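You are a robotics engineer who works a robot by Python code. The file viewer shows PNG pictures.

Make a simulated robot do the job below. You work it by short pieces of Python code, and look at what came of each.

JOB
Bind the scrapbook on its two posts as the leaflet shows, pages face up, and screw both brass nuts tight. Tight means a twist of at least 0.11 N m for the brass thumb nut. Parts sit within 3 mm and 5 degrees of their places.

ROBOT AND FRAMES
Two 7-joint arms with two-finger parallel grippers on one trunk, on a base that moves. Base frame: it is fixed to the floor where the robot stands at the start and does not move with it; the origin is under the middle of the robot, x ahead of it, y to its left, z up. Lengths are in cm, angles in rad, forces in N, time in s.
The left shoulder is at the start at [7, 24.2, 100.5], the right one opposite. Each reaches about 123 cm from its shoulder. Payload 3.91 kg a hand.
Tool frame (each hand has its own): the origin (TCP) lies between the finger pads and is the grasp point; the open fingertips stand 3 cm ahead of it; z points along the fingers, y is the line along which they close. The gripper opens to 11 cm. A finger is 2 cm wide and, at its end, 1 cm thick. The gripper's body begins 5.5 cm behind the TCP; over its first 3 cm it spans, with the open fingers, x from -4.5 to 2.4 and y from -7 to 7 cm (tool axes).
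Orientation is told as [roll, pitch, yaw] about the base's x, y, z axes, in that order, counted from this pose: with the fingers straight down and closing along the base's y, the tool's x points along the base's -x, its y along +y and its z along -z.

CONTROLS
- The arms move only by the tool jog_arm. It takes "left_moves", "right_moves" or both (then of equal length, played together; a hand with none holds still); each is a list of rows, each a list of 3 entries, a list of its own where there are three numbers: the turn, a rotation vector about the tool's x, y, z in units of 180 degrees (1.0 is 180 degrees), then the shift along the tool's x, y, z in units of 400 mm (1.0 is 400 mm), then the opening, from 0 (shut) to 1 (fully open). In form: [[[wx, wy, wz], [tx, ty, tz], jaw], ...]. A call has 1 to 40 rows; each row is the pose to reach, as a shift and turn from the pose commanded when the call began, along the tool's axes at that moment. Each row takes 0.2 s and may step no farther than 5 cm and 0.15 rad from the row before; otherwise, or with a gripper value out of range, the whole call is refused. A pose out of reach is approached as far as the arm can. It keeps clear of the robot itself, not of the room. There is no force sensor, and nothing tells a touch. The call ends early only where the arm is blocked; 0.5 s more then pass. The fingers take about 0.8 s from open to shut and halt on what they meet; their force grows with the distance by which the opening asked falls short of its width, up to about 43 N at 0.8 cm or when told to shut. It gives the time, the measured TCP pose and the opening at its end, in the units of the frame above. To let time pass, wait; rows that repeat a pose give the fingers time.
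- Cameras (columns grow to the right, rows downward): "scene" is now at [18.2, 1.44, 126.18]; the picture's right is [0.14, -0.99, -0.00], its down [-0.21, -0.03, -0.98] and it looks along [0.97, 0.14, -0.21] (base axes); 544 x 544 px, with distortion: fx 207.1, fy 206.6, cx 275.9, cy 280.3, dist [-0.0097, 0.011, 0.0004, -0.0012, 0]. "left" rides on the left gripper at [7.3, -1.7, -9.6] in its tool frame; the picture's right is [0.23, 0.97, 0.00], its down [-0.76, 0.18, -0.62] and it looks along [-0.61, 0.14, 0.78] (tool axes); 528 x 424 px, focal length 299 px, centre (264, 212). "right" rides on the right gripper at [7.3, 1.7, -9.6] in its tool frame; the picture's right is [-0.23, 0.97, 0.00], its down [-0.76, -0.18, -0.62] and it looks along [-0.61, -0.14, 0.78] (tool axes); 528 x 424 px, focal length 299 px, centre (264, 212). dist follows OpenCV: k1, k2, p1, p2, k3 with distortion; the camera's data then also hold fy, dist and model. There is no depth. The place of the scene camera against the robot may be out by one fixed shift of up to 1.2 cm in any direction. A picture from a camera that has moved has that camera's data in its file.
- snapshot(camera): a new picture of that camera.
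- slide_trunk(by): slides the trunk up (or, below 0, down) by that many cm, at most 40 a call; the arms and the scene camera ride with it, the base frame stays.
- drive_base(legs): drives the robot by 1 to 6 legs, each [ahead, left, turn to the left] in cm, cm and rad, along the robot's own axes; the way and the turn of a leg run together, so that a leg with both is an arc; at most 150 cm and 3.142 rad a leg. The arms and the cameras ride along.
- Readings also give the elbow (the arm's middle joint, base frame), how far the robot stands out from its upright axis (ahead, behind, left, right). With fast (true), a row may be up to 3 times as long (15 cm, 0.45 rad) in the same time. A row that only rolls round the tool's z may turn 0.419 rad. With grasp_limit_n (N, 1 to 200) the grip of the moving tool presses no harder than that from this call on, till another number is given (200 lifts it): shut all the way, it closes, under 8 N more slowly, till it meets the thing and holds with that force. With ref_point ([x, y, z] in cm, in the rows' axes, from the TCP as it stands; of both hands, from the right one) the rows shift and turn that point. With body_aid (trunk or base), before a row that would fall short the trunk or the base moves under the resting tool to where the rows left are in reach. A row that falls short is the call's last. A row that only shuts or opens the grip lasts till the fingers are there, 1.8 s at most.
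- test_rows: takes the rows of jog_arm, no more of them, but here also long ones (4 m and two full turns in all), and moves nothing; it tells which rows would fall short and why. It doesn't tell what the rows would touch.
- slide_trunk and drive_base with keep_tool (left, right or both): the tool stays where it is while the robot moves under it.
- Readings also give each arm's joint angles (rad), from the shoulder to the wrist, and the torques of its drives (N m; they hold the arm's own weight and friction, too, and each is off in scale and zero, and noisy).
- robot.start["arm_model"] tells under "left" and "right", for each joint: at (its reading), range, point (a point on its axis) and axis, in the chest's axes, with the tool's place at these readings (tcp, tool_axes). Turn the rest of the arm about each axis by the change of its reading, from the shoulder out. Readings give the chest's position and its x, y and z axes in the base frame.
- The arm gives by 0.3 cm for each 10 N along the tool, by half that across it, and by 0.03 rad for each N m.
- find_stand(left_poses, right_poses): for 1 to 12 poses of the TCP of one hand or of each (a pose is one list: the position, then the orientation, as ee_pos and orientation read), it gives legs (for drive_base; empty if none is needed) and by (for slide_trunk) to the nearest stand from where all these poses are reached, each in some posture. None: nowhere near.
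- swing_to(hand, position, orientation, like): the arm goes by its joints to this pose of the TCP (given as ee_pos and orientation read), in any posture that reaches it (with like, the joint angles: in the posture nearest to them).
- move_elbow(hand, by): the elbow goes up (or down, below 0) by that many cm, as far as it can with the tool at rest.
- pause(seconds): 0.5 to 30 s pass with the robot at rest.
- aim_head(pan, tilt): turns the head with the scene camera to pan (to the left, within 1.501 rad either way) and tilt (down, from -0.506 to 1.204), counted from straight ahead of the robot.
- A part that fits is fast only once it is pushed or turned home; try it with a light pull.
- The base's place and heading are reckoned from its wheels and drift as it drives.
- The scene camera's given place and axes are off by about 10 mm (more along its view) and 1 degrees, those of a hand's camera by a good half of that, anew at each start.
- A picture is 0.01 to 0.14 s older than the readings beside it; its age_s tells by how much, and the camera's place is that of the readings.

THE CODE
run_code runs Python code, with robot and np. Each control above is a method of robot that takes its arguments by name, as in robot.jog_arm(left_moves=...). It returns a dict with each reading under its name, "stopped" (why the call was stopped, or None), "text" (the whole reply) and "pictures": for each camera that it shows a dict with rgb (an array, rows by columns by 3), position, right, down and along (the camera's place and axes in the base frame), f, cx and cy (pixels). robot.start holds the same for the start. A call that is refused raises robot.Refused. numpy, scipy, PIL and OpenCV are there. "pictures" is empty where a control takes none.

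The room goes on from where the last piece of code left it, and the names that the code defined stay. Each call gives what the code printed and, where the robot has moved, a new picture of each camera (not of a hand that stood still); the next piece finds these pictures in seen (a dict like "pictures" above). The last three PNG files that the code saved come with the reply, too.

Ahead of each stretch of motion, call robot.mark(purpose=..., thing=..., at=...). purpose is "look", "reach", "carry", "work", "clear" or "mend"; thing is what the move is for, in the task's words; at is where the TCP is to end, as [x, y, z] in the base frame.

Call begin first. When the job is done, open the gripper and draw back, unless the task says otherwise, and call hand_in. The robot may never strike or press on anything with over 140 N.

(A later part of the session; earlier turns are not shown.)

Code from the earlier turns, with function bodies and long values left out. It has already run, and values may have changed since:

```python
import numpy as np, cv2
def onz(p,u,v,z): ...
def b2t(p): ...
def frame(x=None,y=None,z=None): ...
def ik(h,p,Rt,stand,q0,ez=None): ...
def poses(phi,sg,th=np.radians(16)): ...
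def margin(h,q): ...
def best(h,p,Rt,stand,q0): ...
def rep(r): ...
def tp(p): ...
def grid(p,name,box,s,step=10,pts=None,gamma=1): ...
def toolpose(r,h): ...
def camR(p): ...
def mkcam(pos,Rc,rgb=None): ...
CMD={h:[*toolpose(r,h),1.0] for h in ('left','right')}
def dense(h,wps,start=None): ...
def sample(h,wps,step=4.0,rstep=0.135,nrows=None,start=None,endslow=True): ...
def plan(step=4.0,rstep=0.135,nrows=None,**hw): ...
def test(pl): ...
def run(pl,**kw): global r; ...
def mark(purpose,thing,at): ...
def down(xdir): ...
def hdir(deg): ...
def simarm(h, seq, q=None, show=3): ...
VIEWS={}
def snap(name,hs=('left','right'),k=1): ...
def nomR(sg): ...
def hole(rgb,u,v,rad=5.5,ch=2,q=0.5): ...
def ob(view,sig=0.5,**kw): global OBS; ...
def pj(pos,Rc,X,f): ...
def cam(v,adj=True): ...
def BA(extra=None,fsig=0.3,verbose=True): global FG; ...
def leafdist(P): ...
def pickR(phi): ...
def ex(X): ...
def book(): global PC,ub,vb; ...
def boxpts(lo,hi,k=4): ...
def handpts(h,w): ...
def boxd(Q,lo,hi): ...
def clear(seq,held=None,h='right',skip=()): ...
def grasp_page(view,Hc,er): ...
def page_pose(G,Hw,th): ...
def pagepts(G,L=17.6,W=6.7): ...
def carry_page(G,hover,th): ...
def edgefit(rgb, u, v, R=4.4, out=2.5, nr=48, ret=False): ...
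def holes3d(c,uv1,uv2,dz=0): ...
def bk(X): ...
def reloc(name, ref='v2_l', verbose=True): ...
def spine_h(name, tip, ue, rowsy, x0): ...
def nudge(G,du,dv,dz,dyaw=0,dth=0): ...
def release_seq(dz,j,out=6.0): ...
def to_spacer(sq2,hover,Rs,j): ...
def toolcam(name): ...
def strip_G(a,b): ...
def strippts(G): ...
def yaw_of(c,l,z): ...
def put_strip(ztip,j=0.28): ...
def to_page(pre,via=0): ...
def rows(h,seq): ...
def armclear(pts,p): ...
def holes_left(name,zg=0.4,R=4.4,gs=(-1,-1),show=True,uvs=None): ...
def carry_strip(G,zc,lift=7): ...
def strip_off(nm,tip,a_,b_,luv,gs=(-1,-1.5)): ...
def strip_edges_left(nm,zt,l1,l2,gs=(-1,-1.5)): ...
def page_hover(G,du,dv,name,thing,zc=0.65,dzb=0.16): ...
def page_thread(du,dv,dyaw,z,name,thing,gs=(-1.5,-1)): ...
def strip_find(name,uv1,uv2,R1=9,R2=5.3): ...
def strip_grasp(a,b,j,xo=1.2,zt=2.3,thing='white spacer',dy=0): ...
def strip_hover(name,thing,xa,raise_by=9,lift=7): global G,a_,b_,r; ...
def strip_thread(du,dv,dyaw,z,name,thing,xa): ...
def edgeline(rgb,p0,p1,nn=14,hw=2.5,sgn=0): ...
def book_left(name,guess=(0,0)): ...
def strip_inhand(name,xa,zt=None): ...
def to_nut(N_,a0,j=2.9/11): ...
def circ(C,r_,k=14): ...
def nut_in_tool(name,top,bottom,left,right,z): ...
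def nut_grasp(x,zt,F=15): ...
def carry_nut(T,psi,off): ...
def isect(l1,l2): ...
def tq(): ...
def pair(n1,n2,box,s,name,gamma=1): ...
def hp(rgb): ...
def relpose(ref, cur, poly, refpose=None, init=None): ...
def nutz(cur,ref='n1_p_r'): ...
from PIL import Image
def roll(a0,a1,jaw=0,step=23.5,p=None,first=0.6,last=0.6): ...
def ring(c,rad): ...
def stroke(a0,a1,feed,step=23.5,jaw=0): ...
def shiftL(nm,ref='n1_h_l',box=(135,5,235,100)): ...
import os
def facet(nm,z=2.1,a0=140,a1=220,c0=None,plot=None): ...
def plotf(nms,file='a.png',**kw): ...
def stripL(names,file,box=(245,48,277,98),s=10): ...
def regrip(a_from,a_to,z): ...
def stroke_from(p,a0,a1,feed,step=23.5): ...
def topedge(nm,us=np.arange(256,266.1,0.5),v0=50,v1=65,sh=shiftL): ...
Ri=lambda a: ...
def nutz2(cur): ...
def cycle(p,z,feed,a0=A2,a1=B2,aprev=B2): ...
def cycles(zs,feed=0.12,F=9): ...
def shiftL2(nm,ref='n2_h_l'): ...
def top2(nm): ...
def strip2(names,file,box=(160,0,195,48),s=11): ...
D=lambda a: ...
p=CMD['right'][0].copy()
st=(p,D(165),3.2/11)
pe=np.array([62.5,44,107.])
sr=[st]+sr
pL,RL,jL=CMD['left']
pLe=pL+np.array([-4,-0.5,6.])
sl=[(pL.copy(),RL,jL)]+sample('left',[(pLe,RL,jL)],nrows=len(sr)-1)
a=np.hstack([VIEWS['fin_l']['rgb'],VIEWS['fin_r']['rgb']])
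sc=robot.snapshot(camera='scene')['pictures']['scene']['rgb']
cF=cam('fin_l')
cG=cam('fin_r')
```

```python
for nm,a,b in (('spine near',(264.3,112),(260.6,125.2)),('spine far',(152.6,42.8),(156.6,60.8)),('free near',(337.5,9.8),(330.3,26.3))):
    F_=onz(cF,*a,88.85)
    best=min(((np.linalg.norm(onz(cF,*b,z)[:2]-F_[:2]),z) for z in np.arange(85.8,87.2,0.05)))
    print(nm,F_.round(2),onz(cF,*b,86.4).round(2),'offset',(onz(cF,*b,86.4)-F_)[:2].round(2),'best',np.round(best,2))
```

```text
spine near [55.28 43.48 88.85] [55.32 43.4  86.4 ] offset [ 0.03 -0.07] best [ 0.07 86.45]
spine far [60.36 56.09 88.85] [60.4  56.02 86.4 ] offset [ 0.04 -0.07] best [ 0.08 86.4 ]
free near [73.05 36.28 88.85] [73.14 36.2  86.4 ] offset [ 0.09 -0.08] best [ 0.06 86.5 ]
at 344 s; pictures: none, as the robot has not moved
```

Request:
hand_in()

```text
Handed in.
```

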